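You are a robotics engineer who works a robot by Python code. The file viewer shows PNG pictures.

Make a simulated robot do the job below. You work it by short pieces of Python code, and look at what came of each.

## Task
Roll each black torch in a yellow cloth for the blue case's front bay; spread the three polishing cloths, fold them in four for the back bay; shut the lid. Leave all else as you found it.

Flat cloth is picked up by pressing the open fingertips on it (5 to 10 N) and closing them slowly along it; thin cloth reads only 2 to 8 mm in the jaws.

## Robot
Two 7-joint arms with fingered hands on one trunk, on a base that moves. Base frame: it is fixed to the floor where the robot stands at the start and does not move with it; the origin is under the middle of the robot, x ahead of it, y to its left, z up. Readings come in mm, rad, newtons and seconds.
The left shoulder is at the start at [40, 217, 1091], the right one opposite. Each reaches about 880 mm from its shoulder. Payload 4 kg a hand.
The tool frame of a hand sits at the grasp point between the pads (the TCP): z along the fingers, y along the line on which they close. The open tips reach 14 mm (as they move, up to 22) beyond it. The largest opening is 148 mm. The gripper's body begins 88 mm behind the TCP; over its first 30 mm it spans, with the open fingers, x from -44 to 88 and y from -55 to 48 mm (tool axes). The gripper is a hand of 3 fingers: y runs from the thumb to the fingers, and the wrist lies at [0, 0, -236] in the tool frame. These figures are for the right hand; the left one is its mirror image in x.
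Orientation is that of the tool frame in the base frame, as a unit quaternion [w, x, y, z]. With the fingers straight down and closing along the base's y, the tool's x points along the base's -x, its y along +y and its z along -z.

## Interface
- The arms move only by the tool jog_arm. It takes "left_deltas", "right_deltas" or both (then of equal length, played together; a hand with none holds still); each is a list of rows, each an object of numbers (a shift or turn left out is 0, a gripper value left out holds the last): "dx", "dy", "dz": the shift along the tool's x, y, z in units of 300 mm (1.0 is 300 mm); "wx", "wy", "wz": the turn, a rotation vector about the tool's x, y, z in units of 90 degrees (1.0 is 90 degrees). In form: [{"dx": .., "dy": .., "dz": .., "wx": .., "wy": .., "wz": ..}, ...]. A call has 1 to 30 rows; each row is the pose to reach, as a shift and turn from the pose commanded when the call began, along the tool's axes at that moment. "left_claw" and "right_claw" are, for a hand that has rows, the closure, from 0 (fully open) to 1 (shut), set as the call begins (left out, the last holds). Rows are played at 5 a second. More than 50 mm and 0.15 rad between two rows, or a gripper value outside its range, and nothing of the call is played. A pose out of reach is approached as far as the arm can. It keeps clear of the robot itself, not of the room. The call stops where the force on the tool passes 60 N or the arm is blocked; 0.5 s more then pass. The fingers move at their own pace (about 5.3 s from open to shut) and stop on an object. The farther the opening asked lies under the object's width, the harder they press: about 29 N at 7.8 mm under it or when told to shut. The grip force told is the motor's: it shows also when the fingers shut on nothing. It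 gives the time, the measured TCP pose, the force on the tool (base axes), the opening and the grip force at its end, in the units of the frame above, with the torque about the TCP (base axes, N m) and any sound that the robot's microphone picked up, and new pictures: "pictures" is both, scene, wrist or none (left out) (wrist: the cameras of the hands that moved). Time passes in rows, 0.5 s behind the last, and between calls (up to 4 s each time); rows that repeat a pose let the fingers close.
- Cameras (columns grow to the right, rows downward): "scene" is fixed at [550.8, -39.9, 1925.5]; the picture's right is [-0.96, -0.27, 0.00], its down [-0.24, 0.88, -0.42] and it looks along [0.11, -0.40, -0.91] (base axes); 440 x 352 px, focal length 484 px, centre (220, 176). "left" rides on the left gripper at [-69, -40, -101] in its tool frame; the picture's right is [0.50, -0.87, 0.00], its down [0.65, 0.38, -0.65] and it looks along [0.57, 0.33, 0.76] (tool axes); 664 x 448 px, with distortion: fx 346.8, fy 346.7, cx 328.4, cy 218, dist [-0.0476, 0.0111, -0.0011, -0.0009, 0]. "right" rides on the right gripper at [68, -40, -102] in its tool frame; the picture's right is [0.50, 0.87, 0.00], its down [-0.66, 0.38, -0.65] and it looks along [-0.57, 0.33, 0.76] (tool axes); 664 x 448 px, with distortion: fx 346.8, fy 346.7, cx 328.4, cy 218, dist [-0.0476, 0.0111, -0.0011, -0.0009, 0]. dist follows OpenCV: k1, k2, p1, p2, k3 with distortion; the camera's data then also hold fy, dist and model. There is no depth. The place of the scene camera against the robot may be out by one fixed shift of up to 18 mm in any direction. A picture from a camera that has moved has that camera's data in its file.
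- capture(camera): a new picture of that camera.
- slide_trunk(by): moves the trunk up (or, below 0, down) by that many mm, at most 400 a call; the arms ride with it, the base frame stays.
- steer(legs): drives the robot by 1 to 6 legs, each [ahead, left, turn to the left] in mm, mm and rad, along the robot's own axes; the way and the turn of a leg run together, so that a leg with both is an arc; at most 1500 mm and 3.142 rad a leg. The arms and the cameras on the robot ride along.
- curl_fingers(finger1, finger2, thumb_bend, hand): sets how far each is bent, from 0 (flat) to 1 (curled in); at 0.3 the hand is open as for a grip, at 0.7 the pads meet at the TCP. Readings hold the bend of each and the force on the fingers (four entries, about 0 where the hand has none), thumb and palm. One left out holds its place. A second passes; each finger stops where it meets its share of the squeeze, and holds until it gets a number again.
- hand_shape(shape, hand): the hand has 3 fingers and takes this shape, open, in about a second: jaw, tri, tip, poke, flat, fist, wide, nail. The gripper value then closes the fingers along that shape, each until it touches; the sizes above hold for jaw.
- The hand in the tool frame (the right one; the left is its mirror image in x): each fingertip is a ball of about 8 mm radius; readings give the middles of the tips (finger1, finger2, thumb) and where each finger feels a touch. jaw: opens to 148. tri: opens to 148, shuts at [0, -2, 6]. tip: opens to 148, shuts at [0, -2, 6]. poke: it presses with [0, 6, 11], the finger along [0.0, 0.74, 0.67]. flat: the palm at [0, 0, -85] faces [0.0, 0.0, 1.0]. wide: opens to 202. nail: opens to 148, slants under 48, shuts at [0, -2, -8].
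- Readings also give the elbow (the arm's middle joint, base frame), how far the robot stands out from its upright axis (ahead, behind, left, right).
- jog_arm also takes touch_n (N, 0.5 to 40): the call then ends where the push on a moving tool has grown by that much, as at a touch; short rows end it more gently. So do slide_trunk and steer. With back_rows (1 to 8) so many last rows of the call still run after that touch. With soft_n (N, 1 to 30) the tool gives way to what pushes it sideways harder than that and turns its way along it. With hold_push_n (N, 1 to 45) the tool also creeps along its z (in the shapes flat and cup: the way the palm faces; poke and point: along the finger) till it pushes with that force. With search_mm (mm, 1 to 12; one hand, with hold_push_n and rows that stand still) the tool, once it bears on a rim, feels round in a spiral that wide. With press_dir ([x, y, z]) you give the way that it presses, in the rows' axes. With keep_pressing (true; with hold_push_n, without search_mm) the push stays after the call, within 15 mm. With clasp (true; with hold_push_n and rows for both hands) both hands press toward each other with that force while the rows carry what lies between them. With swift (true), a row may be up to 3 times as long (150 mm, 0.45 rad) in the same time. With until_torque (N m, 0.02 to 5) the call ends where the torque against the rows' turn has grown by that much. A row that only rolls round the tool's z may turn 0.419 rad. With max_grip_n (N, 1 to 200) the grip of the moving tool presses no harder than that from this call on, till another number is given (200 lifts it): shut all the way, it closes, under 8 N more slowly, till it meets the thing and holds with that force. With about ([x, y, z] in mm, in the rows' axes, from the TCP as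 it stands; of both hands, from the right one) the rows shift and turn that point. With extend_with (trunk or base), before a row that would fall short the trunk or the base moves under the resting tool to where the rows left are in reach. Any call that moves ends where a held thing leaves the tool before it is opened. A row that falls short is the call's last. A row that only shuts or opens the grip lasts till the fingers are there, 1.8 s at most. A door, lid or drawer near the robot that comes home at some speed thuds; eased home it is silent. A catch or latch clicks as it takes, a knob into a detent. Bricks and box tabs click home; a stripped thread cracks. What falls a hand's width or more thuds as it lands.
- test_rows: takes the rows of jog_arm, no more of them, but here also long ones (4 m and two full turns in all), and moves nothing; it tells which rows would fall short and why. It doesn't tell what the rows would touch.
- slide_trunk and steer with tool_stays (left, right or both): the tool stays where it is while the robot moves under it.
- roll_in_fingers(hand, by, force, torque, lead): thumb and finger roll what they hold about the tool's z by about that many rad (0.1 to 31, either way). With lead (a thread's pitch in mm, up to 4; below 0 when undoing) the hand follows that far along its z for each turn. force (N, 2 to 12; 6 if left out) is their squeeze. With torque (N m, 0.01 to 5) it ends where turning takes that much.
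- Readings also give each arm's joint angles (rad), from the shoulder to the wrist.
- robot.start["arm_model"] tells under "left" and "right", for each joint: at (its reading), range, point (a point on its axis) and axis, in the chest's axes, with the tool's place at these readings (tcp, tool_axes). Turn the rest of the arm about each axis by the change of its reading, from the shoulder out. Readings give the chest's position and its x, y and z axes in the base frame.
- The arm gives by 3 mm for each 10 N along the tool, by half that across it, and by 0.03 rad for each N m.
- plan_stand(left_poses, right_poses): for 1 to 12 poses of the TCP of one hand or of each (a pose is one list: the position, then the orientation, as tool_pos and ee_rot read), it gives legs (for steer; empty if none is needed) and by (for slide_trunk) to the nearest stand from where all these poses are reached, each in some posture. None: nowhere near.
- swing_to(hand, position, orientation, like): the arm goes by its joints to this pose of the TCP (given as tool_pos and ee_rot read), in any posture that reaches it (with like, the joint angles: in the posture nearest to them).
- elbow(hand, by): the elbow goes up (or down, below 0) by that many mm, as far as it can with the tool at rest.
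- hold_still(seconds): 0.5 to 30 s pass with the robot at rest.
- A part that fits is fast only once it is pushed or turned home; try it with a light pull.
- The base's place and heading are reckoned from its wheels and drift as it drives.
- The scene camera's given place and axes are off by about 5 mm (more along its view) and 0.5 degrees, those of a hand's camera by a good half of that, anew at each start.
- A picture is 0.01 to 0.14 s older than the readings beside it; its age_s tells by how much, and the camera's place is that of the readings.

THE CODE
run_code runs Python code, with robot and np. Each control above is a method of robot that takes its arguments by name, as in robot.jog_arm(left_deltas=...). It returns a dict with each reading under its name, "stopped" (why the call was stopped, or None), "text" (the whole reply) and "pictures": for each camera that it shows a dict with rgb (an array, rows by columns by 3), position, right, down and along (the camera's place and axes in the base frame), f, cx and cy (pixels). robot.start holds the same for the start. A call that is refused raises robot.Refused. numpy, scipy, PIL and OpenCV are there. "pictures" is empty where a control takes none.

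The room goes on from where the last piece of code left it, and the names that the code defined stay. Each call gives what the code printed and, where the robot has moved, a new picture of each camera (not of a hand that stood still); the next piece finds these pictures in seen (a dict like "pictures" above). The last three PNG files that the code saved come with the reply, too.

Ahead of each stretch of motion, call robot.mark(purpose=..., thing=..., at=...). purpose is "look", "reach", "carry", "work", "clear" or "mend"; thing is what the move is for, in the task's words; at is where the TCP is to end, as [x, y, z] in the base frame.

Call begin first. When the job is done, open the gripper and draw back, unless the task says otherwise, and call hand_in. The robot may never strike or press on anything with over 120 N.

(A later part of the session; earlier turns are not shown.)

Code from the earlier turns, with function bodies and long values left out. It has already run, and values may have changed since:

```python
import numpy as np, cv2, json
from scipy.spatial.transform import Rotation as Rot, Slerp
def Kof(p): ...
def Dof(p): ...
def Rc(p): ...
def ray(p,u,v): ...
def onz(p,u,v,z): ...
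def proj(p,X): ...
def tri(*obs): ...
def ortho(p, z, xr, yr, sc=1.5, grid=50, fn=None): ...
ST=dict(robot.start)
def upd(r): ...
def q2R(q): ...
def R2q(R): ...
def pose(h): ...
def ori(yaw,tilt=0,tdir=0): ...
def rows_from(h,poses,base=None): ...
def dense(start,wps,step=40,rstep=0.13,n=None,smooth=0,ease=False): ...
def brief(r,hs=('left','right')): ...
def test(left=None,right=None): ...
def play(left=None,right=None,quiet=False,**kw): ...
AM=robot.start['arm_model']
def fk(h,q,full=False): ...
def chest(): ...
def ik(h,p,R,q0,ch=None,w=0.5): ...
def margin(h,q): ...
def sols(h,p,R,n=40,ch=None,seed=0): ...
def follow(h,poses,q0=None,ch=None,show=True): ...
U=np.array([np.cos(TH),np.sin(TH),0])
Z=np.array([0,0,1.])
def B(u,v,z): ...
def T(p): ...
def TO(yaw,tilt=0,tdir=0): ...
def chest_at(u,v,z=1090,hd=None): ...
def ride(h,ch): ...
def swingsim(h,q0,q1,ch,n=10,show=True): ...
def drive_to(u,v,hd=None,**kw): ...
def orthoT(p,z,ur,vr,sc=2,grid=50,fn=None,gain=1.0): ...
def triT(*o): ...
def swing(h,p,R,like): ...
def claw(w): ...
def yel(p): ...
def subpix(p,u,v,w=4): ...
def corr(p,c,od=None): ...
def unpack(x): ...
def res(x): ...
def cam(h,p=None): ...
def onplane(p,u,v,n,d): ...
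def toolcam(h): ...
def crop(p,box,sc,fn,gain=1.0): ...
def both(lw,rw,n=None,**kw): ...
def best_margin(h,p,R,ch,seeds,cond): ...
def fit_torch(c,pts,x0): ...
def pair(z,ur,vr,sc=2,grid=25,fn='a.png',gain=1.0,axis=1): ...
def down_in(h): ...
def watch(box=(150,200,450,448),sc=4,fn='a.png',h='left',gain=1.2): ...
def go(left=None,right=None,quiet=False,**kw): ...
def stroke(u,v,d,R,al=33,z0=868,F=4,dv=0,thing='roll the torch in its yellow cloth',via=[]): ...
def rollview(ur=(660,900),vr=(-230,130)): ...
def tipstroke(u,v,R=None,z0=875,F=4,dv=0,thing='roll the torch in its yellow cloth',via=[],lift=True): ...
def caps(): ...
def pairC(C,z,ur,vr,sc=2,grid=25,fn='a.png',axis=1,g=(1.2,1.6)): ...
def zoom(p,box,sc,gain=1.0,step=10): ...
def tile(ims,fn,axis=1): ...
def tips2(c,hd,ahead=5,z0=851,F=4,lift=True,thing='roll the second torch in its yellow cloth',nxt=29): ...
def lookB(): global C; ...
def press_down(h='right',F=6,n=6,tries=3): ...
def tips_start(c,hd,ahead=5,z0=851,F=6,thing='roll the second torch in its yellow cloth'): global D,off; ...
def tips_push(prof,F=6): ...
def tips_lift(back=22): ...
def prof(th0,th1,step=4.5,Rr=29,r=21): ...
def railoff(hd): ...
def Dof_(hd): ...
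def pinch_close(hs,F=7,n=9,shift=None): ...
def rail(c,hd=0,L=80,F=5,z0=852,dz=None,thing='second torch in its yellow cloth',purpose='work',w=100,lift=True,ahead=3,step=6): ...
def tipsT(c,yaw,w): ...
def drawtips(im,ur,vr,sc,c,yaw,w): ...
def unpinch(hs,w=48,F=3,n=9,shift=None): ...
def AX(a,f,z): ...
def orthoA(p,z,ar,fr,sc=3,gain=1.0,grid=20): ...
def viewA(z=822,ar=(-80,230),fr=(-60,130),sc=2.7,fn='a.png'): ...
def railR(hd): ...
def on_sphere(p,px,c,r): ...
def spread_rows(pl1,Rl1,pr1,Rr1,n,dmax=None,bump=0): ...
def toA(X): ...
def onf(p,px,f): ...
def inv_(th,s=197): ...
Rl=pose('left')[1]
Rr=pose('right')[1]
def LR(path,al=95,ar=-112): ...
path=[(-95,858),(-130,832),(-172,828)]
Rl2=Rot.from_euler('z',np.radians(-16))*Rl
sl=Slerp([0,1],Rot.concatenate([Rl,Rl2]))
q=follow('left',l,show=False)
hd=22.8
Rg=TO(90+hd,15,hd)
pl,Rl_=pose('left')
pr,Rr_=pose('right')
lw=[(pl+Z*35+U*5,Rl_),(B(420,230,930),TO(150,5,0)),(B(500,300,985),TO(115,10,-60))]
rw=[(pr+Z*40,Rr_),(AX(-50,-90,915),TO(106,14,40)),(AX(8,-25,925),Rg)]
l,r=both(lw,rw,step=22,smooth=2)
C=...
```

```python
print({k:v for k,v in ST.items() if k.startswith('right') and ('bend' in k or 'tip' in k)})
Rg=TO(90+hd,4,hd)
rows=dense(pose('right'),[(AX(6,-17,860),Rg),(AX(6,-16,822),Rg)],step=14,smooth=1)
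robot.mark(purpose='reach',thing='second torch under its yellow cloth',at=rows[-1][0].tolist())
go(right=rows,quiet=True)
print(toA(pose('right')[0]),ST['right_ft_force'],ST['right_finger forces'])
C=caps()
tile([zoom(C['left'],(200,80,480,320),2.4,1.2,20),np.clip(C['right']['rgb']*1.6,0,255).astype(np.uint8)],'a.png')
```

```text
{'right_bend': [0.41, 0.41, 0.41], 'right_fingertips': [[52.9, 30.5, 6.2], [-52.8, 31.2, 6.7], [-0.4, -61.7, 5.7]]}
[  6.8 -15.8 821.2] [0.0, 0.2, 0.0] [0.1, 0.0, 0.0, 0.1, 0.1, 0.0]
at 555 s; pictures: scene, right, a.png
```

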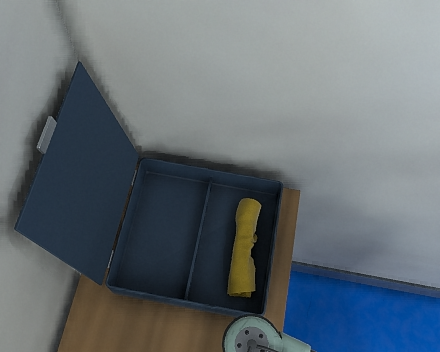

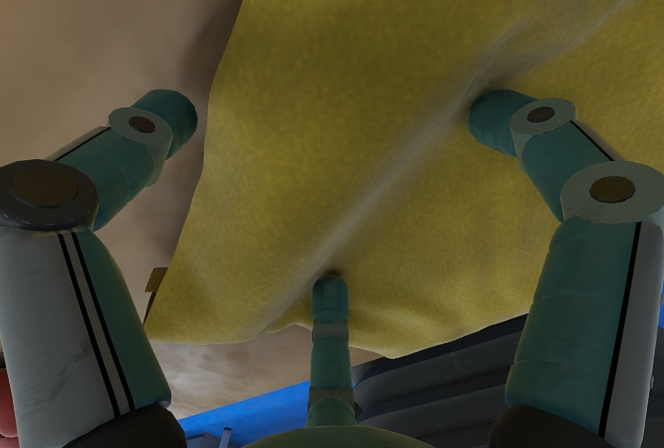

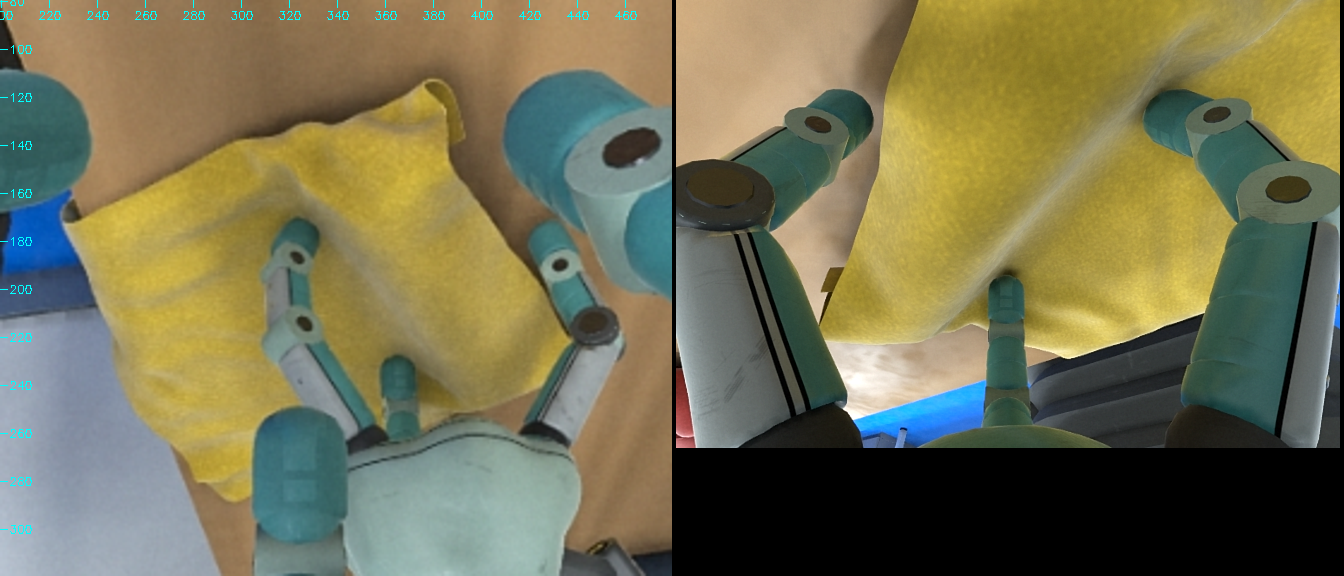

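```python
print(toA(C['left']['position']),toA(C['right']['position']))
viewA(828,(-130,140),(-100,80),2.5,'a.png')
print([toA(onz(C['right'],*px,804)).tolist() for px in [(243,0),(212,90),(203,180),(170,265),(148,335)]])
print([toA(onz(C['left'],*px,804)).tolist() for px in [(388,142),(400,168),(420,200),(436,217)]])
```

```text
[ 285.2   44.2 1071.4] [-62.   17.8 926.6]
[[-33.9, 39.7, 804.0], [-1.9, 38.8, 804.0], [37.4, 29.7, 804.0], [99.9, 28.6, 804.0], [178.7, 24.6, 804.0]]
[[63.2, 26.5, 804.0], [24.4, 26.0, 804.0], [-36.4, 30.9, 804.0], [-79.0, 39.9, 804.0]]
at 555 s; pictures: a.png
```

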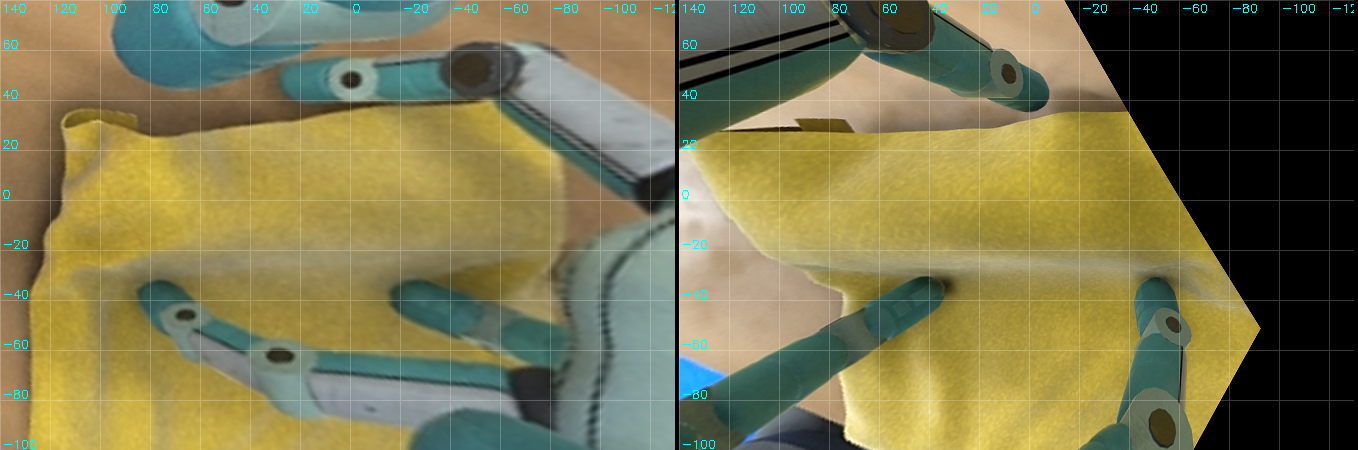

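```python
robot.mark(purpose='reach',thing='second torch under its yellow cloth',at=AX(6,-12,821).tolist())
rows=dense(pose('right'),[(AX(6,-12,821),Rg)],n=5)
go(right=rows,right_claw=claw(72),quiet=True)
print(ST['right_gripper_width'],ST['right_bend'],ST['right_fingertips'],ST['right_finger forces'])
r=upd(robot.curl_fingers(finger1=.53,finger2=.53,thumb_bend=.68,hand='right'))
print(ST['right_gripper_width'],ST['right_bend'],ST['right_fingertips'],ST['right_finger forces'],ST['right_ft_force'],ST['right_gripper_force'])
C=caps()
tile([zoom(C['left'],(200,80,480,320),2.4,1.2,20),np.clip(C['right']['rgb']*1.6,0,255).astype(np.uint8)],'a.png')
```

```text
45.5 [0.65, 0.65, 0.56] [[15.8, 13.0, 1.8], [-15.2, 13.1, 1.8], [0.2, -32.8, 5.5]] [0.1, 0.0, 0.0, 0.1, 2.9, 0.0]
41.9 [0.53, 0.53, 0.65] [[34.0, 19.8, 6.1], [-33.1, 21.3, 6.3], [0.7, -24.6, 11.5]] [0.0, 0.0, 0.0, 0.1, 1.7, 0.0] [0.3, 0.6, 0.6] 0.6
at 558 s; pictures: scene, right, a.png
```

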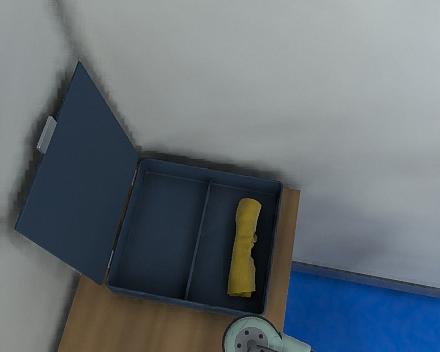

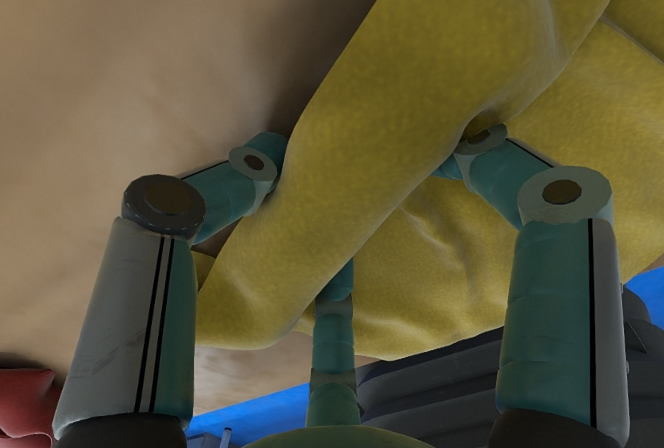

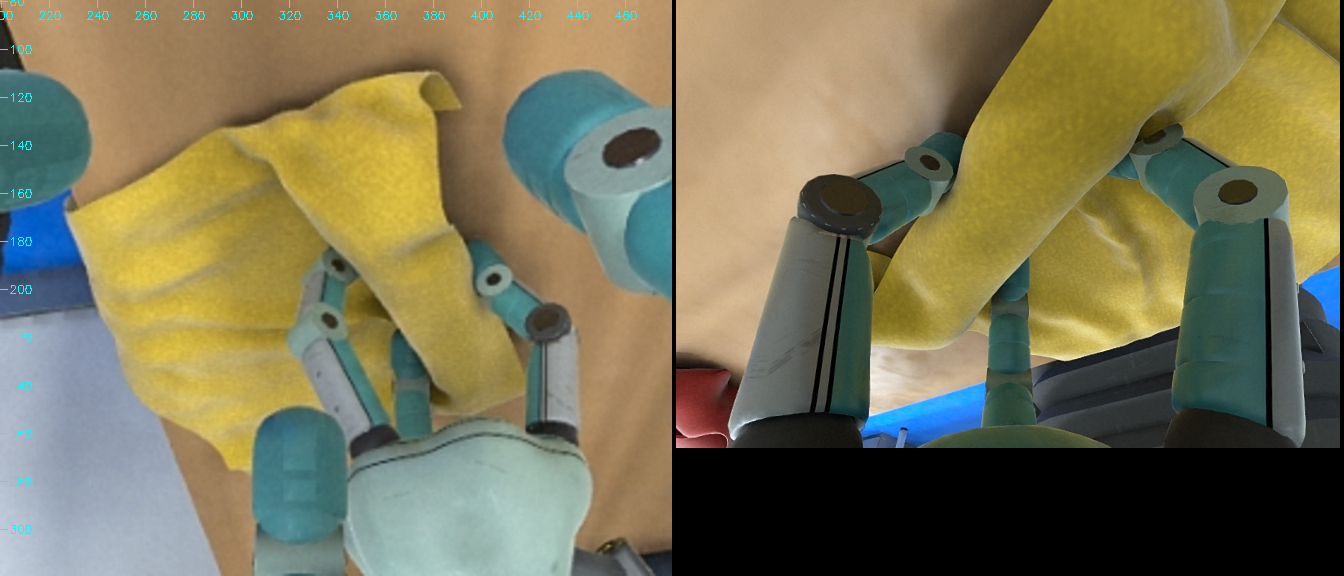

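```python
tile([zoom(C['left'],(300,100,450,270),4.5,1.2,10),zoom(C['right'],(170,60,400,330),2.8,1.9,20)],'a.png')
print({k:v for k,v in ST.items() if k.startswith('right') and 'touch' in k})
```

```text
{'right_touch': [None, None, [-0.5, -18.9, 10.6]]}
at 558 s; pictures: a.png
```

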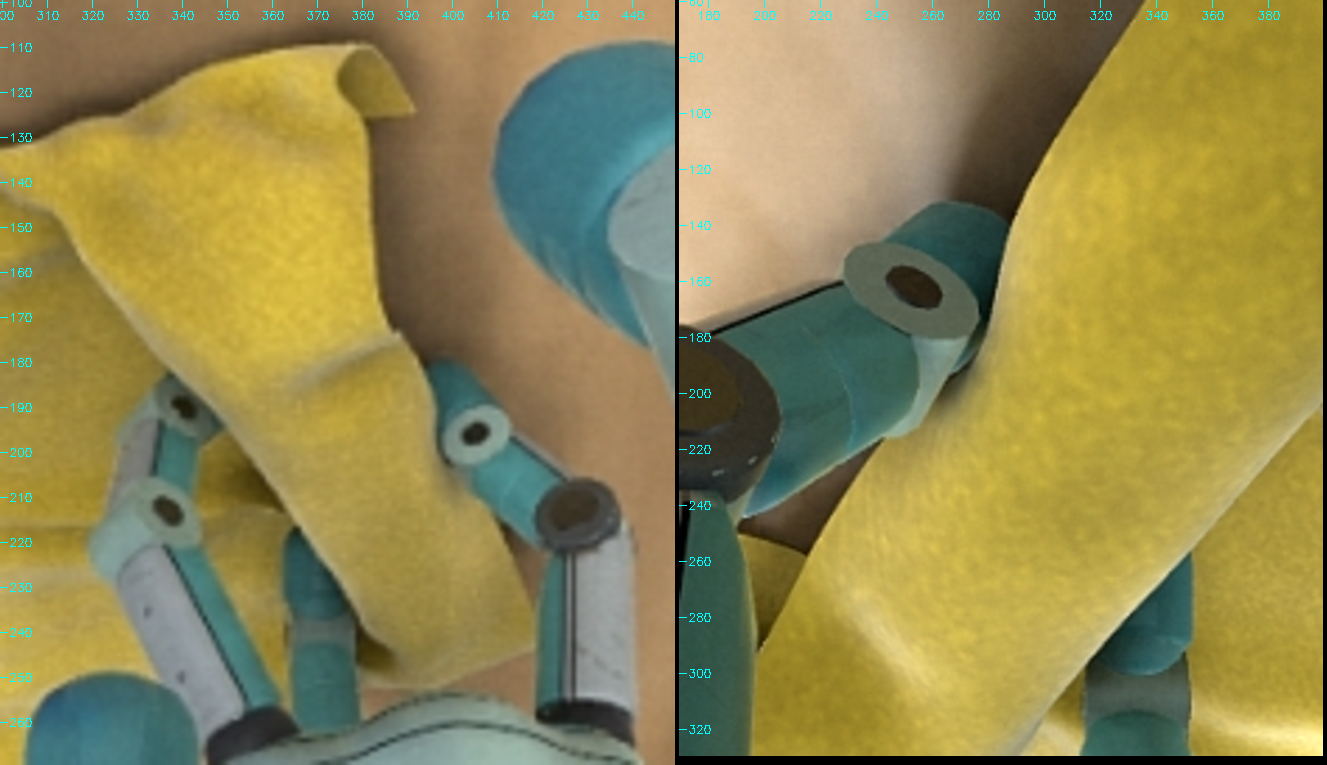

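```python
for a,b in [((387,173),(214,258)),((387,173),(225,245)),((366,185),(255,305)),((397,195),(277,195)),((392,124),(192,251))]:
    X,e=tri((C['left'],*a),(C['right'],*b));print(a,b,toA(X),e)
p,R=pose('right');print([toA(p+R.apply(t)).tolist() for t in ST['right_fingertips']],toA(p+R.apply(ST['right_touch'][2])))
tile([np.concatenate([orthoA(C['left'],z,(-110,130),(-70,50),2.7,1.25),orthoA(C['right'],z,(-110,130),(-70,50),2.7,1.8)],1) for z in (820,838)],'a.png',0)
```

```text
(387, 173) (214, 258) [ 50.4  15.1 829.8] [0.3, 0.3]
(387, 173) (225, 245) [ 45.8  13.9 825.1] [0.3, 0.3]
(366, 185) (255, 305) [ 56.2  -7.2 839.5] [0.6, 0.6]
(397, 195) (277, 195) [ 10.4   9.4 825.4] [3.3, 3.3]
(392, 124) (192, 251) [ 81.3  31.  804.5] [5.8, 5.8]
[[-28.6, -31.3, 814.6], [38.5, -33.0, 814.2], [4.8, 13.2, 812.2]] [  6.    7.5 812.7]
at 558 s; pictures: a.png
```

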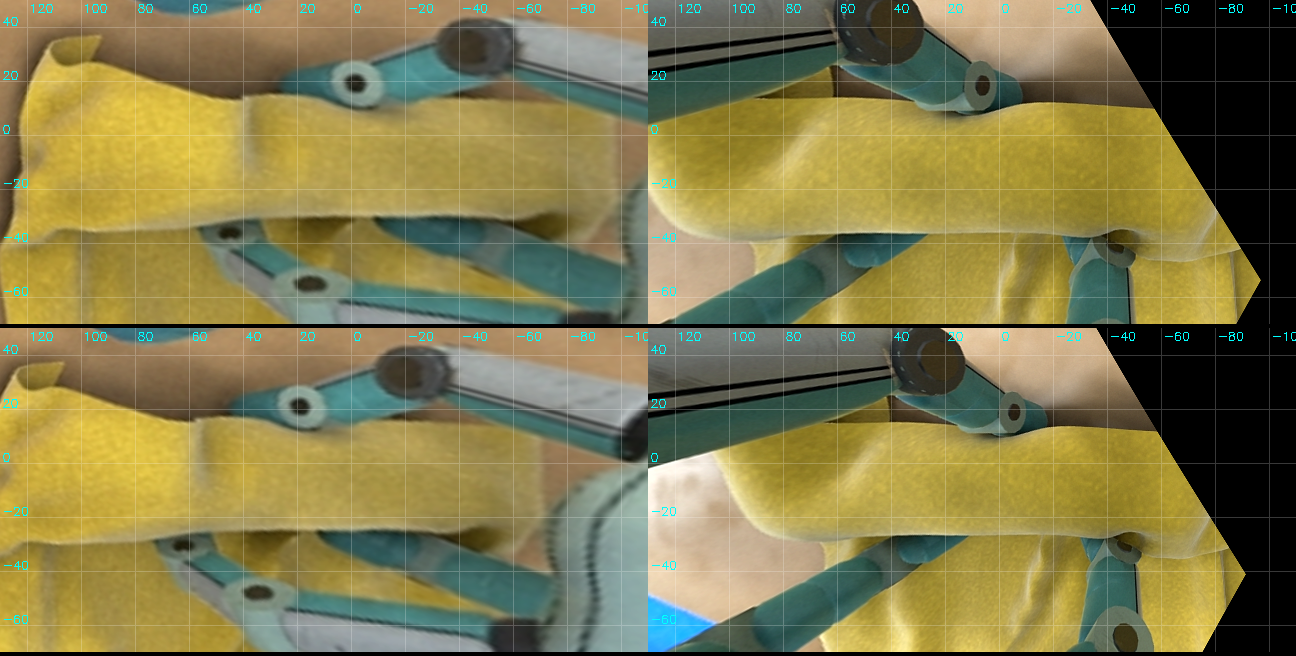

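```python
r=upd(robot.curl_fingers(finger1=.555,finger2=.555,thumb_bend=.70,hand='right'))
print(ST['right_gripper_width'],ST['right_bend'],ST['right_fingertips'],ST['right_finger forces'],ST['right_ft_force'],ST['right_gripper_force'])
rows=dense(pose('right'),[(AX(6,-12,850),Rg),(AX(6,-15,915),Rg)],step=12,smooth=1)
robot.mark(purpose='work',thing='second torch in its yellow cloth',at=rows[-1][0].tolist())
go(right=rows,quiet=True)
print(ST['right_gripper_width'],ST['right_bend'],ST['right_fingertips'],ST['right_finger forces'],ST['right_ft_force'],ST['right_gripper_force'])
C=caps()
tile([zoom(C['left'],(200,100,480,380),2.2,1.2,20),np.clip(C['right']['rgb']*1.6,0,255).astype(np.uint8)],'a.png')
```

```text
39.5 [0.54, 0.55, 0.68] [[30.6, 20.7, 5.4], [-31.6, 16.2, 5.9], [0.3, -24.1, 12.6]] [0.9, 1.0, 0.0, 0.0, 16.5, 0.1] [-1.7, -0.7, 3.9] 9.6
36.9 [0.57, 0.58, 0.67] [[28.4, 17.4, 5.9], [-26.0, 15.3, 5.0], [-0.2, -26.6, 12.2]] [0.9, 0.8, 0.0, 0.0, 14.6, 0.0] [-0.1, 0.4, -1.5] 7.5
at 561 s; pictures: scene, right, a.png
```

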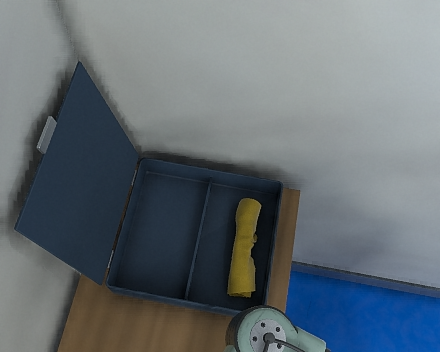

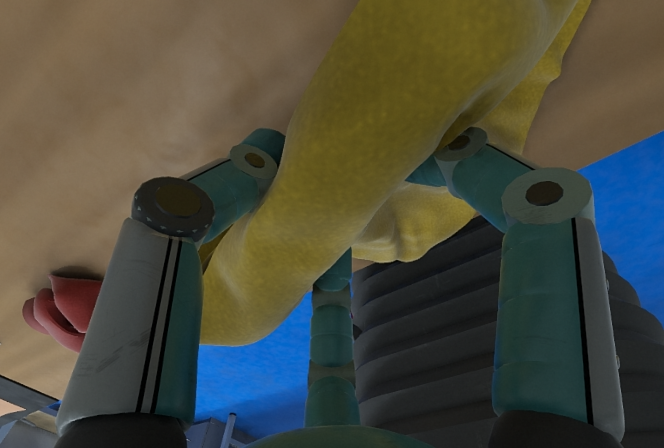

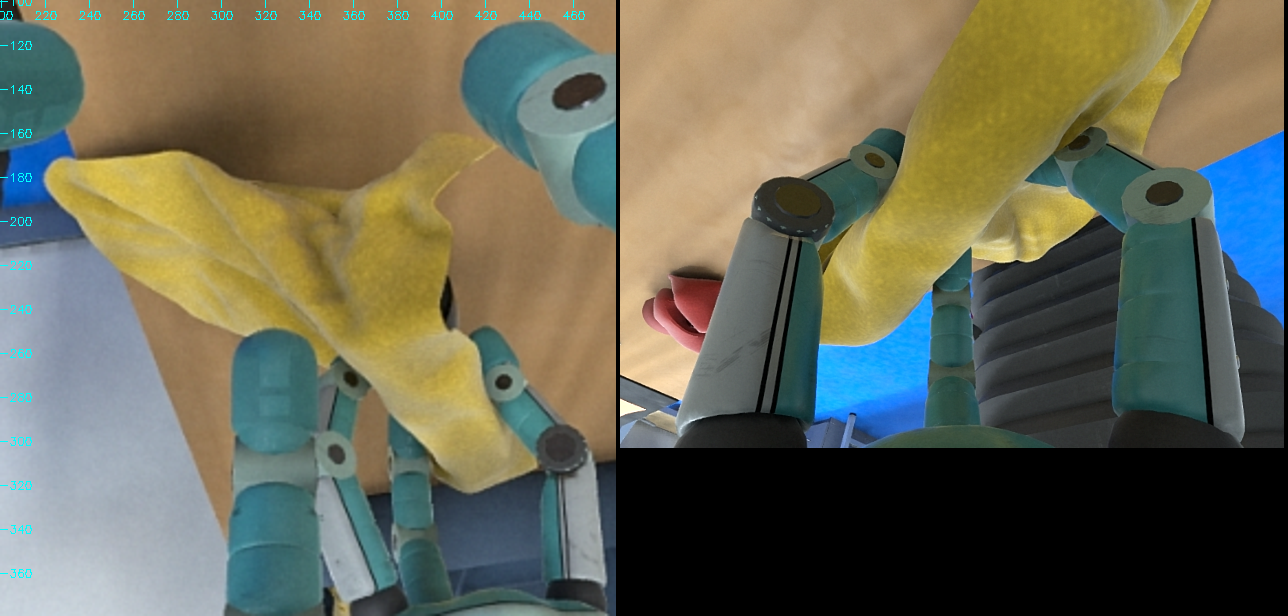

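```python
hd=20.;A0=np.array([558.,92.]);fa=np.array([np.cos(np.radians(hd)),np.sin(np.radians(hd))]);ea=np.array([-fa[1],fa[0]])
def Rh(t): return TO(90+hd,t,hd)
w1=[(AX(20,40,985),Rh(8)),(AX(6,120,1012),Rh(12)),(AX(6,178,1005),Rh(14))]
w2=[(AX(6,168,985),Rh(13)),(AX(6,100,920),Rh(2)),(AX(6,35,858),Rh(-10)),(AX(6,5,838),Rh(-18))]
r1=dense(pose('right'),w1,step=18,smooth=2)
r2=dense(r1[-1],w2,step=11,smooth=2)
print(len(r1),len(r2),AM['right']['range'])
q=follow('right',r1[::4],show=True);q=follow('right',r2[::4]+[r2[-1]],q0=q)
t=test(right=r1)
```

```text
13 23 [[-1.15192, 2.96706], [-0.40143, 2.56563], [-2.56563, 2.56563], [0.03491, 2.51327], [-2.86234, 2.86234], [-2.86234, 2.86234], [-3.00197, 3.00197]]
[550.0, 163.0, 929.0] [1.79, 0.36, -1.62, 1.84, 2.27, -1.81, -1.49] 0.0 0.0 [498.0, -124.0, 1165.0]
[584.0, 176.0, 984.0] [1.88, 0.32, -1.59, 1.69, 2.34, -1.86, -1.53] 0.0 0.0 [492.0, -110.0, 1197.0]
[645.0, 193.0, 1007.0] [1.86, 0.24, -1.54, 1.42, 2.3, -1.91, -1.69] 0.0 0.0 [497.0, -82.0, 1194.0]
[707.0, 219.0, 1005.0] [1.8, 0.1, -1.49, 1.08, 2.19, -1.91, -1.89] 0.0 0.0 [502.0, -31.0, 1175.0]
[703.0, 217.0, 996.0] [1.79, 0.12, -1.5, 1.12, 2.19, -1.9, -1.87] 0.0 0.0 [504.0, -36.0, 1171.0]
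[678.0, 206.0, 964.0] [1.76, 0.16, -1.53, 1.23, 2.23, -1.91, -1.8] 0.0 0.0 [507.0, -51.0, 1158.0]
[651.0, 193.0, 935.0] [1.73, 0.19, -1.57, 1.32, 2.28, -1.92, -1.74] 0.0 0.0 [508.0, -63.0, 1147.0]
[623.0, 180.0, 906.0] [1.7, 0.22, -1.61, 1.39, 2.33, -1.94, -1.7] 0.0 0.0 [510.0, -72.0, 1135.0]
[595.0, 167.0, 877.0] [1.67, 0.24, -1.65, 1.44, 2.39, -1.95, -1.66] 0.0 0.0 [511.0, -79.0, 1122.0]
[566.0, 154.0, 850.0] [1.63, 0.24, -1.7, 1.46, 2.46, -1.97, -1.64] 0.0 0.0 [512.0, -81.0, 1108.0]
[550.0, 147.0, 838.0] [1.62, 0.24, -1.74, 1.45, 2.53, -1.99, -1.64] 0.0 0.0 [512.0, -79.0, 1102.0]
every row is in reach
right fingertips at the last pose, as now bent (base frame): [[705.0, 187.0, 995.0], [684.0, 237.0, 997.0], [734.0, 231.0, 1000.0]]
at 562 s; pictures: scene
```

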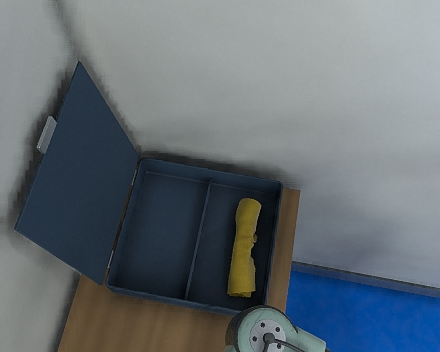

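```python
robot.mark(purpose='work',thing='second torch in its yellow cloth',at=r1[-1][0].tolist())
go(right=r1,quiet=True)
print(ST['right_gripper_width'],ST['right_bend'],ST['right_finger forces'],ST['right_ft_force'],ST['right_gripper_force'])
C=caps()
tile([np.clip(C['left']['rgb']*1.2,0,255).astype(np.uint8),np.clip(C['right']['rgb']*1.6,0,255).astype(np.uint8)],'a.png')
```

```text
36.7 [0.57, 0.58, 0.67] [0.7, 0.9, 0.0, 0.0, 14.4, 0.0] [-0.3, 0.6, -2.0] 7.9
at 566 s; pictures: scene, right, a.png
```

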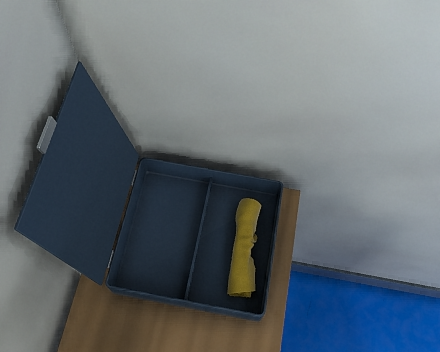

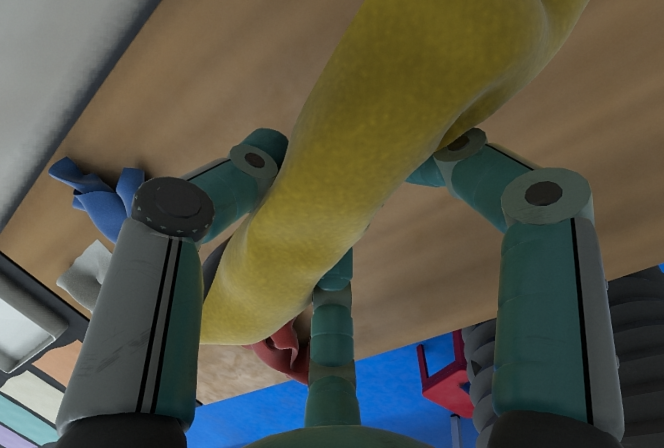

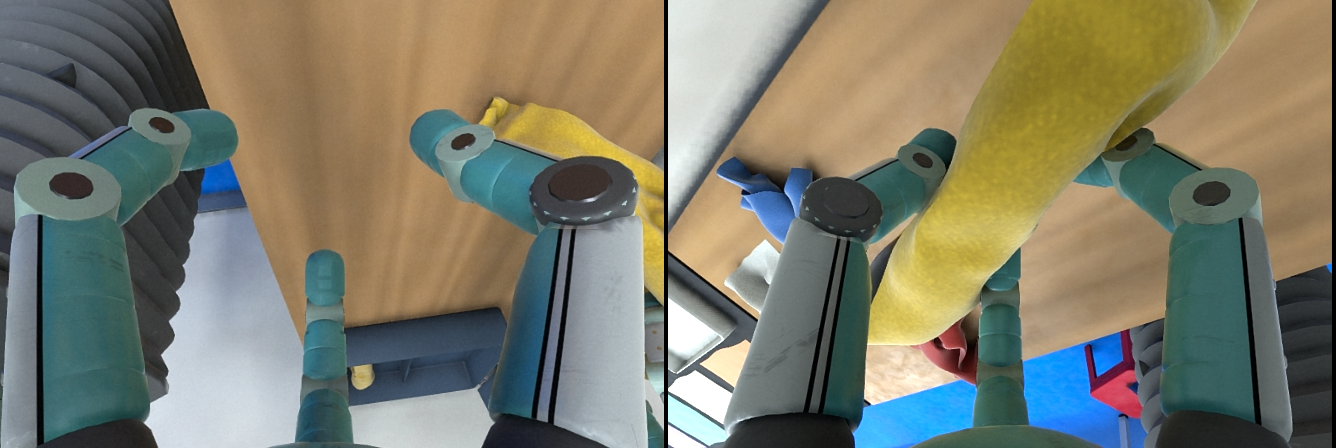

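```python
print([toA(onf(C['left'],(497,98),f)).tolist() for f in (130,145,160)])
w2=[(AX(6,170,985),Rh(13)),(AX(6,105,920),Rh(2)),(AX(6,40,860),Rh(-12)),(AX(6,10,840),Rh(-22))]
r2=dense(pose('right'),w2,step=11,smooth=2)
if 'every row' in test(right=r2)['text']:
    robot.mark(purpose='work',thing='second torch in its yellow cloth',at=r2[-1][0].tolist())
    go(right=r2,quiet=True)
    print(ST['right_gripper_width'],ST['right_bend'],ST['right_finger forces'],ST['right_ft_force'],ST['right_gripper_force'])
    p,R=pose('right');print([toA(p+R.apply(t)).tolist() for t in ST['right_fingertips']])
    C=caps()
    tile([zoom(C['left'],(250,60,560,340),2.2,1.2,20),np.clip(C['right']['rgb']*1.6,0,255).astype(np.uint8)],'a.png')
    viewA(802,(-170,170),(-60,220),2,'b.png')
```

```text
[[118.9, 130.0, 850.5], [84.6, 145.0, 809.5], [50.2, 160.0, 768.5]]
every row is in reach
right fingertips at the last pose, as now bent (base frame): [[549.0, 117.0, 840.0], [530.0, 166.0, 840.0], [573.0, 158.0, 818.0]]
36.4 [0.57, 0.59, 0.67] [0.9, 0.8, 0.0, 0.1, 14.4, 0.1] [0.9, -0.1, -0.1] 7.8
[[-19.5, -7.8, 839.2], [31.5, -6.3, 840.2], [7.2, 29.6, 818.3]]
at 572 s; pictures: scene, right, a.png, b.png
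```

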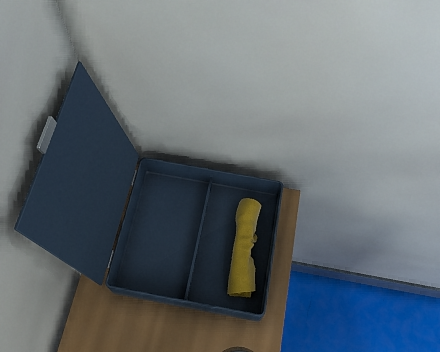

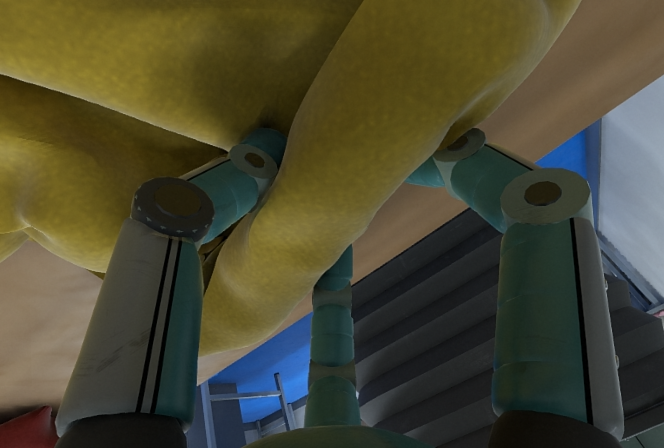

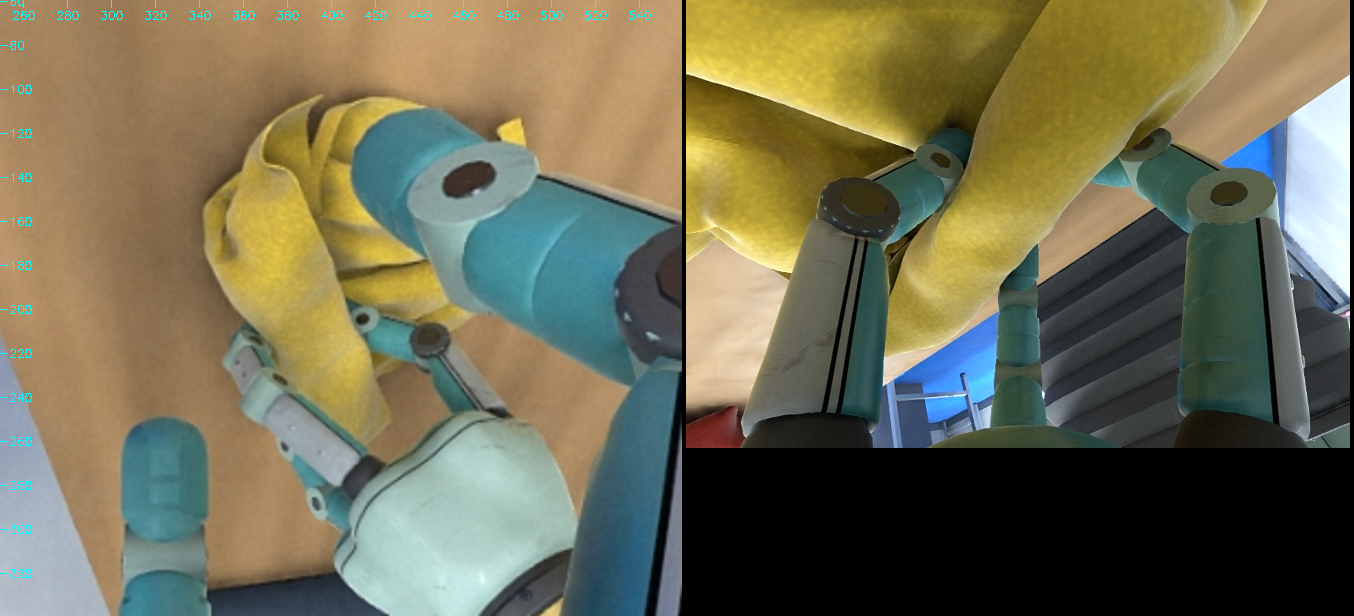

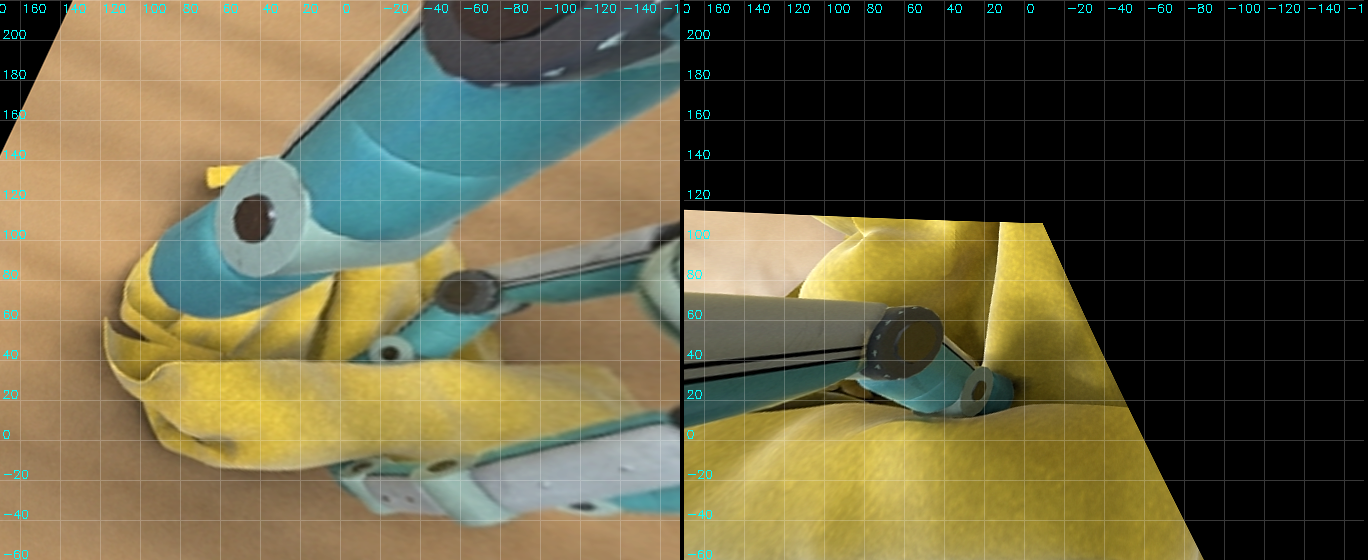

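```python
rows=dense(pose('right'),[(AX(8,-8,836),Rh(-24)),(AX(8,-14,834),Rh(-24))],step=5,smooth=1)
robot.mark(purpose='work',thing='second torch in its yellow cloth',at=rows[-1][0].tolist())
go(right=rows,quiet=True)
print(ST['right_bend'],ST['right_finger forces'],ST['right_ft_force'])
r=upd(robot.curl_fingers(thumb_bend=.53,hand='right'))
print(ST['right_bend'],ST['right_finger forces'],ST['right_ft_force'])
p,R=pose('right');print([toA(p+R.apply(t)).tolist() for t in ST['right_fingertips']])
C=caps()
tile([zoom(C['left'],(250,60,560,340),2.2,1.2,20),np.clip(C['right']['rgb']*1.6,0,255).astype(np.uint8)],'a.png')
viewA(820,(-170,170),(-80,180),2,'b.png')
```

```text
[0.57, 0.59, 0.67] [1.0, 0.8, 0.0, 0.1, 14.4, 0.0] [0.8, 0.2, 0.5]
[0.55, 0.55, 0.53] [0.0, 0.0, 0.1, 0.1, 0.1, 0.0] [0.8, 0.4, 1.4]
[[-23.6, -31.1, 835.7], [38.8, -31.5, 836.3], [6.8, 22.0, 811.7]]
at 574 s; pictures: scene, right, a.png, b.png
```

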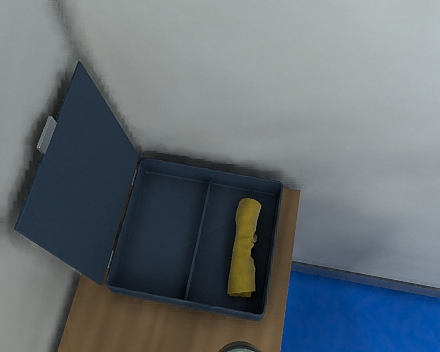

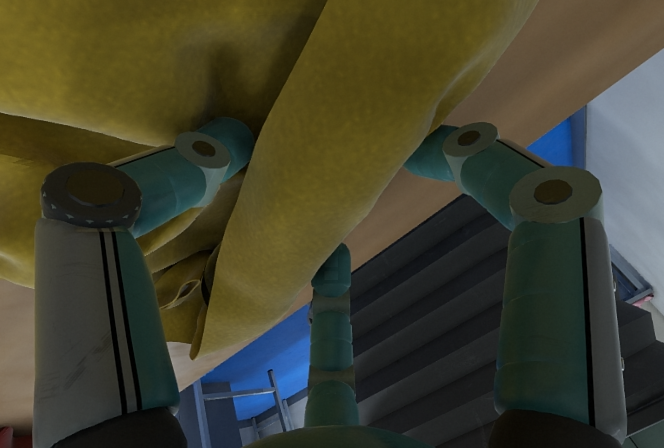

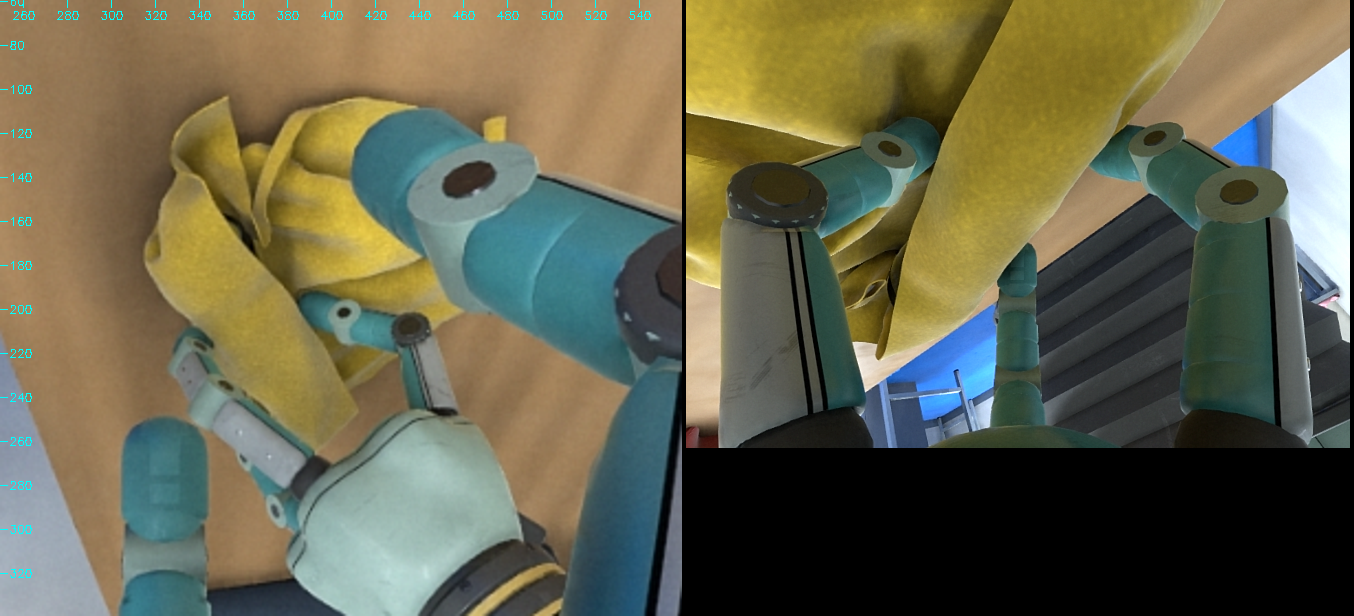

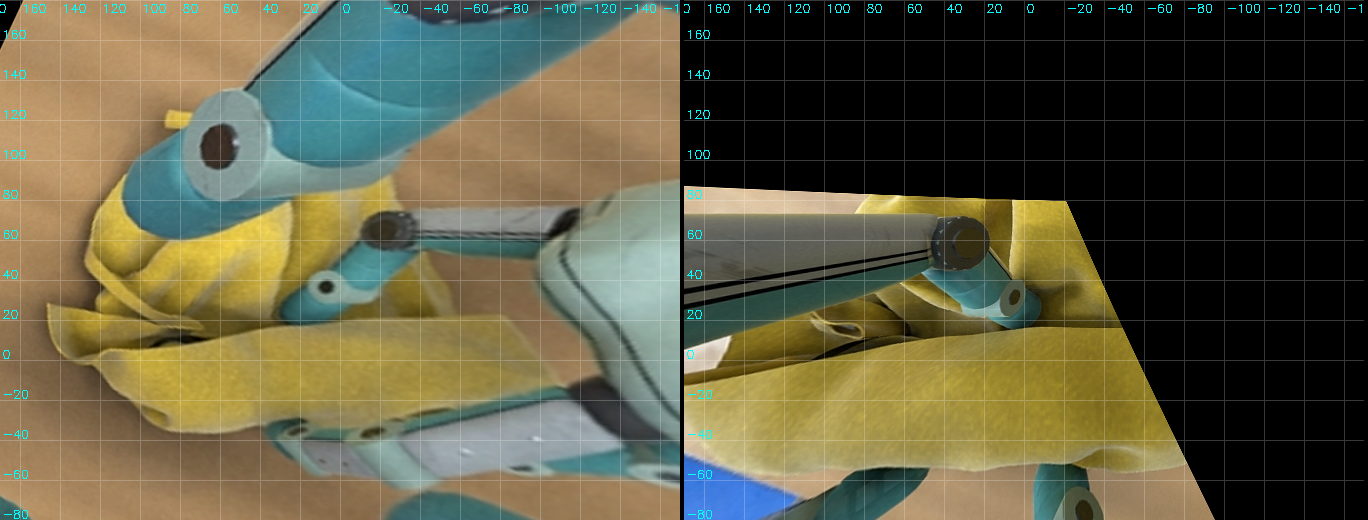

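```python
RT=63;RL=3.5
p,R=pose('right');m0=p+R.apply([0,18,6.]);print(toA(m0))
R1=railR(hd);sl=Slerp([0,1],Rot.concatenate([R,R1]));n=15
path=np.array([[8,-31,836],[8,-32,838],[7,-31,845],[5,-22,852],[4,-11,853]],float);tt=[0,.25,.55,.8,1]
rows=[]
for k in range(1,n+1):
    t=k/n;s=t-0.5*np.sin(2*np.pi*t)/(2*np.pi)
    m=AX(*[np.interp(t,tt,path[:,i]) for i in range(3)]);Rk=sl(s);yf=18+11*min(1,k/8)
    rows.append((m-Rk.apply([0,yf,6.]),Rk))
    print(k,toA(rows[-1][0]+Rk.apply([0,-2*yf-6*(1-min(1,k/8)),6.])),end='; ')
print()
q=follow('right',rows,show=False);print(np.round(q,2))
if 'every row' in test(right=rows)['text']:
    robot.mark(purpose='work',thing='second torch in its yellow cloth',at=rows[-1][0].tolist())
    go(right=rows,right_claw=claw(100),quiet=True)
    print(ST['right_bend'],ST['right_finger forces'],ST['right_ft_force'],ST['right_gripper_width'])
    C=caps()
    tile([zoom(C['left'],(250,60,560,340),2.2,1.2,20),np.clip(C['right']['rgb']*1.6,0,255).astype(np.uint8)],'a.png')
    viewA(825,(-170,170),(-80,180),2,'b.png')
```

```text
[  7.6 -32.1 836.1]
1 [  7.8  27.9 813.8]; 2 [  7.7  32.1 817. ]; 3 [  7.6  36.5 821.6]; 4 [  7.3  40.9 828.6]; 5 [  6.8  45.1 838.6]; 6 [  6.3  48.2 850.9]; 7 [  5.6  49.4 864.9]; 8 [  4.8  48.5 879.7]; 9 [  3.8  44.3 892.8]; 10 [  2.8  39.8 904.1]; 11 [  1.8  35.3 913.3]; 12 [  0.9  31.3 920.6]; 13 [  0.3  29.6 924.8]; 14 [ -0.2  28.8 927.9]; 15 [ -0.7  28.5 930.4]; 
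[ 0.5  0.3 -0.7  2.5  0.7 -2.  -1.8]
right hand would fall short: row 12, 13, 14, 15 (row 12: joint 4 at its end (1 is at the shoulder); short by 3.0 mm and 0.087 rad; the last pose is in reach with the trunk moved by 50.0 mm; with extend_with the robot looks for a place from which the rows are in reach)
right fingertips at the last pose, as now bent (base frame): [[554.0, 112.0, 860.0], [528.0, 168.0, 864.0], [566.0, 148.0, 914.0]]
at 574 s; pictures: scene
```

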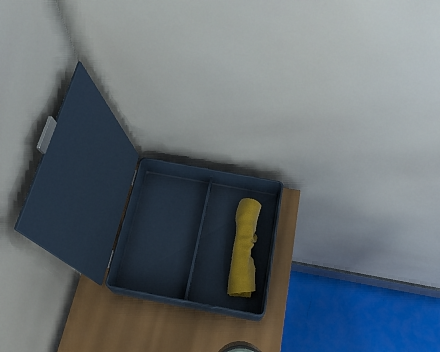

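```python
robot.mark(purpose='work',thing='second torch in its yellow cloth',at=rows[-1][0].tolist())
r=upd(robot.slide_trunk(by=70,tool_stays='right'));print(ST['chest position'],toA(pose('right')[0]),ST['right_ft_force'])
if 'every row' in test(right=rows)['text']:
    go(right=rows,right_claw=claw(100),quiet=True)
    print(ST['right_bend'],ST['right_finger forces'],ST['right_ft_force'],ST['right_gripper_width'],np.round(ST['right_joint angles'],2))
    C=caps()
    tile([zoom(C['left'],(250,60,560,340),2.2,1.2,20),np.clip(C['right']['rgb']*1.6,0,255).astype(np.uint8)],'a.png')
    viewA(825,(-170,170),(-80,180),2,'b.png')
```

```text
[93.1, 158.4, 1158.8] [  8.4 -13.2 833.6] [0.8, -0.1, 1.0]
every row is in reach
right fingertips at the last pose, as now bent (base frame): [[554.0, 111.0, 861.0], [528.0, 167.0, 865.0], [567.0, 148.0, 914.0]]
Traceback (most recent call last):
  File "code213", line 4, in <module>
    go(right=rows,right_claw=claw(100),quiet=True)
    ~~^^^^^^^^^^^^^^^^^^^^^^^^^^^^^^^^^^^^^^^^^^^^
  File "code52", line 4, in go
    r=play(left,right,quiet=True,**kw)
  File "code4", line 52, in play
    r=upd(robot.jog_arm(**kw))
          ~~~~~~~~~~~~~^^^^^^
Refused: row 8 steps farther than a row can; nothing moved
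at 576 s; pictures: scene, left
```

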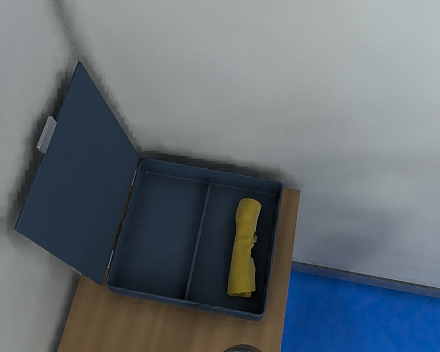

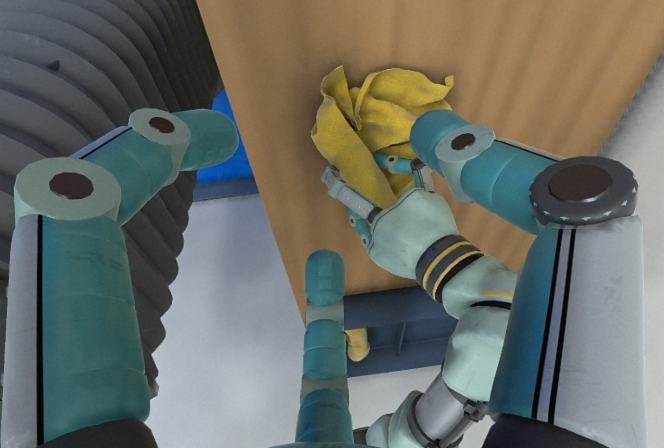

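```python
p,R=pose('right');sl=Slerp([0,1],Rot.concatenate([R,R1]));n=16
rows=[]
for k in range(1,n+1):
    t=k/n;s=t-0.35*np.sin(2*np.pi*t)/(2*np.pi)
    m=AX(*[np.interp(t,tt,path[:,i]) for i in range(3)]);Rk=sl(s);yf=18+11*min(1,k/8)
    rows.append((m-Rk.apply([0,yf,6.]),Rk))
if 'every row' in test(right=rows)['text']:
    go(right=rows,right_claw=claw(100),quiet=True)
    print(ST['right_bend'],ST['right_finger forces'],ST['right_ft_force'],ST['right_gripper_width'],np.round(ST['right_joint angles'],2))
    C=caps()
    tile([zoom(C['left'],(260,40,500,260),2.8,1.2,20),np.clip(C['right']['rgb']*1.6,0,255).astype(np.uint8)],'a.png')
    viewA(825,(-170,170),(-80,180),2,'b.png')
```

```text
every row is in reach
right fingertips at the last pose, as now bent (base frame): [[554.0, 111.0, 861.0], [528.0, 167.0, 865.0], [567.0, 148.0, 914.0]]
[0.43, 0.43, 0.44] [0.0, 0.0, 0.1, 0.0, 0.1, 0.0] [-0.7, 0.8, -1.7] 99.1 [ 1.1  0.6 -1.8  2.5  0.4 -1.8 -1. ]
at 580 s; pictures: scene, right, a.png, b.png
```

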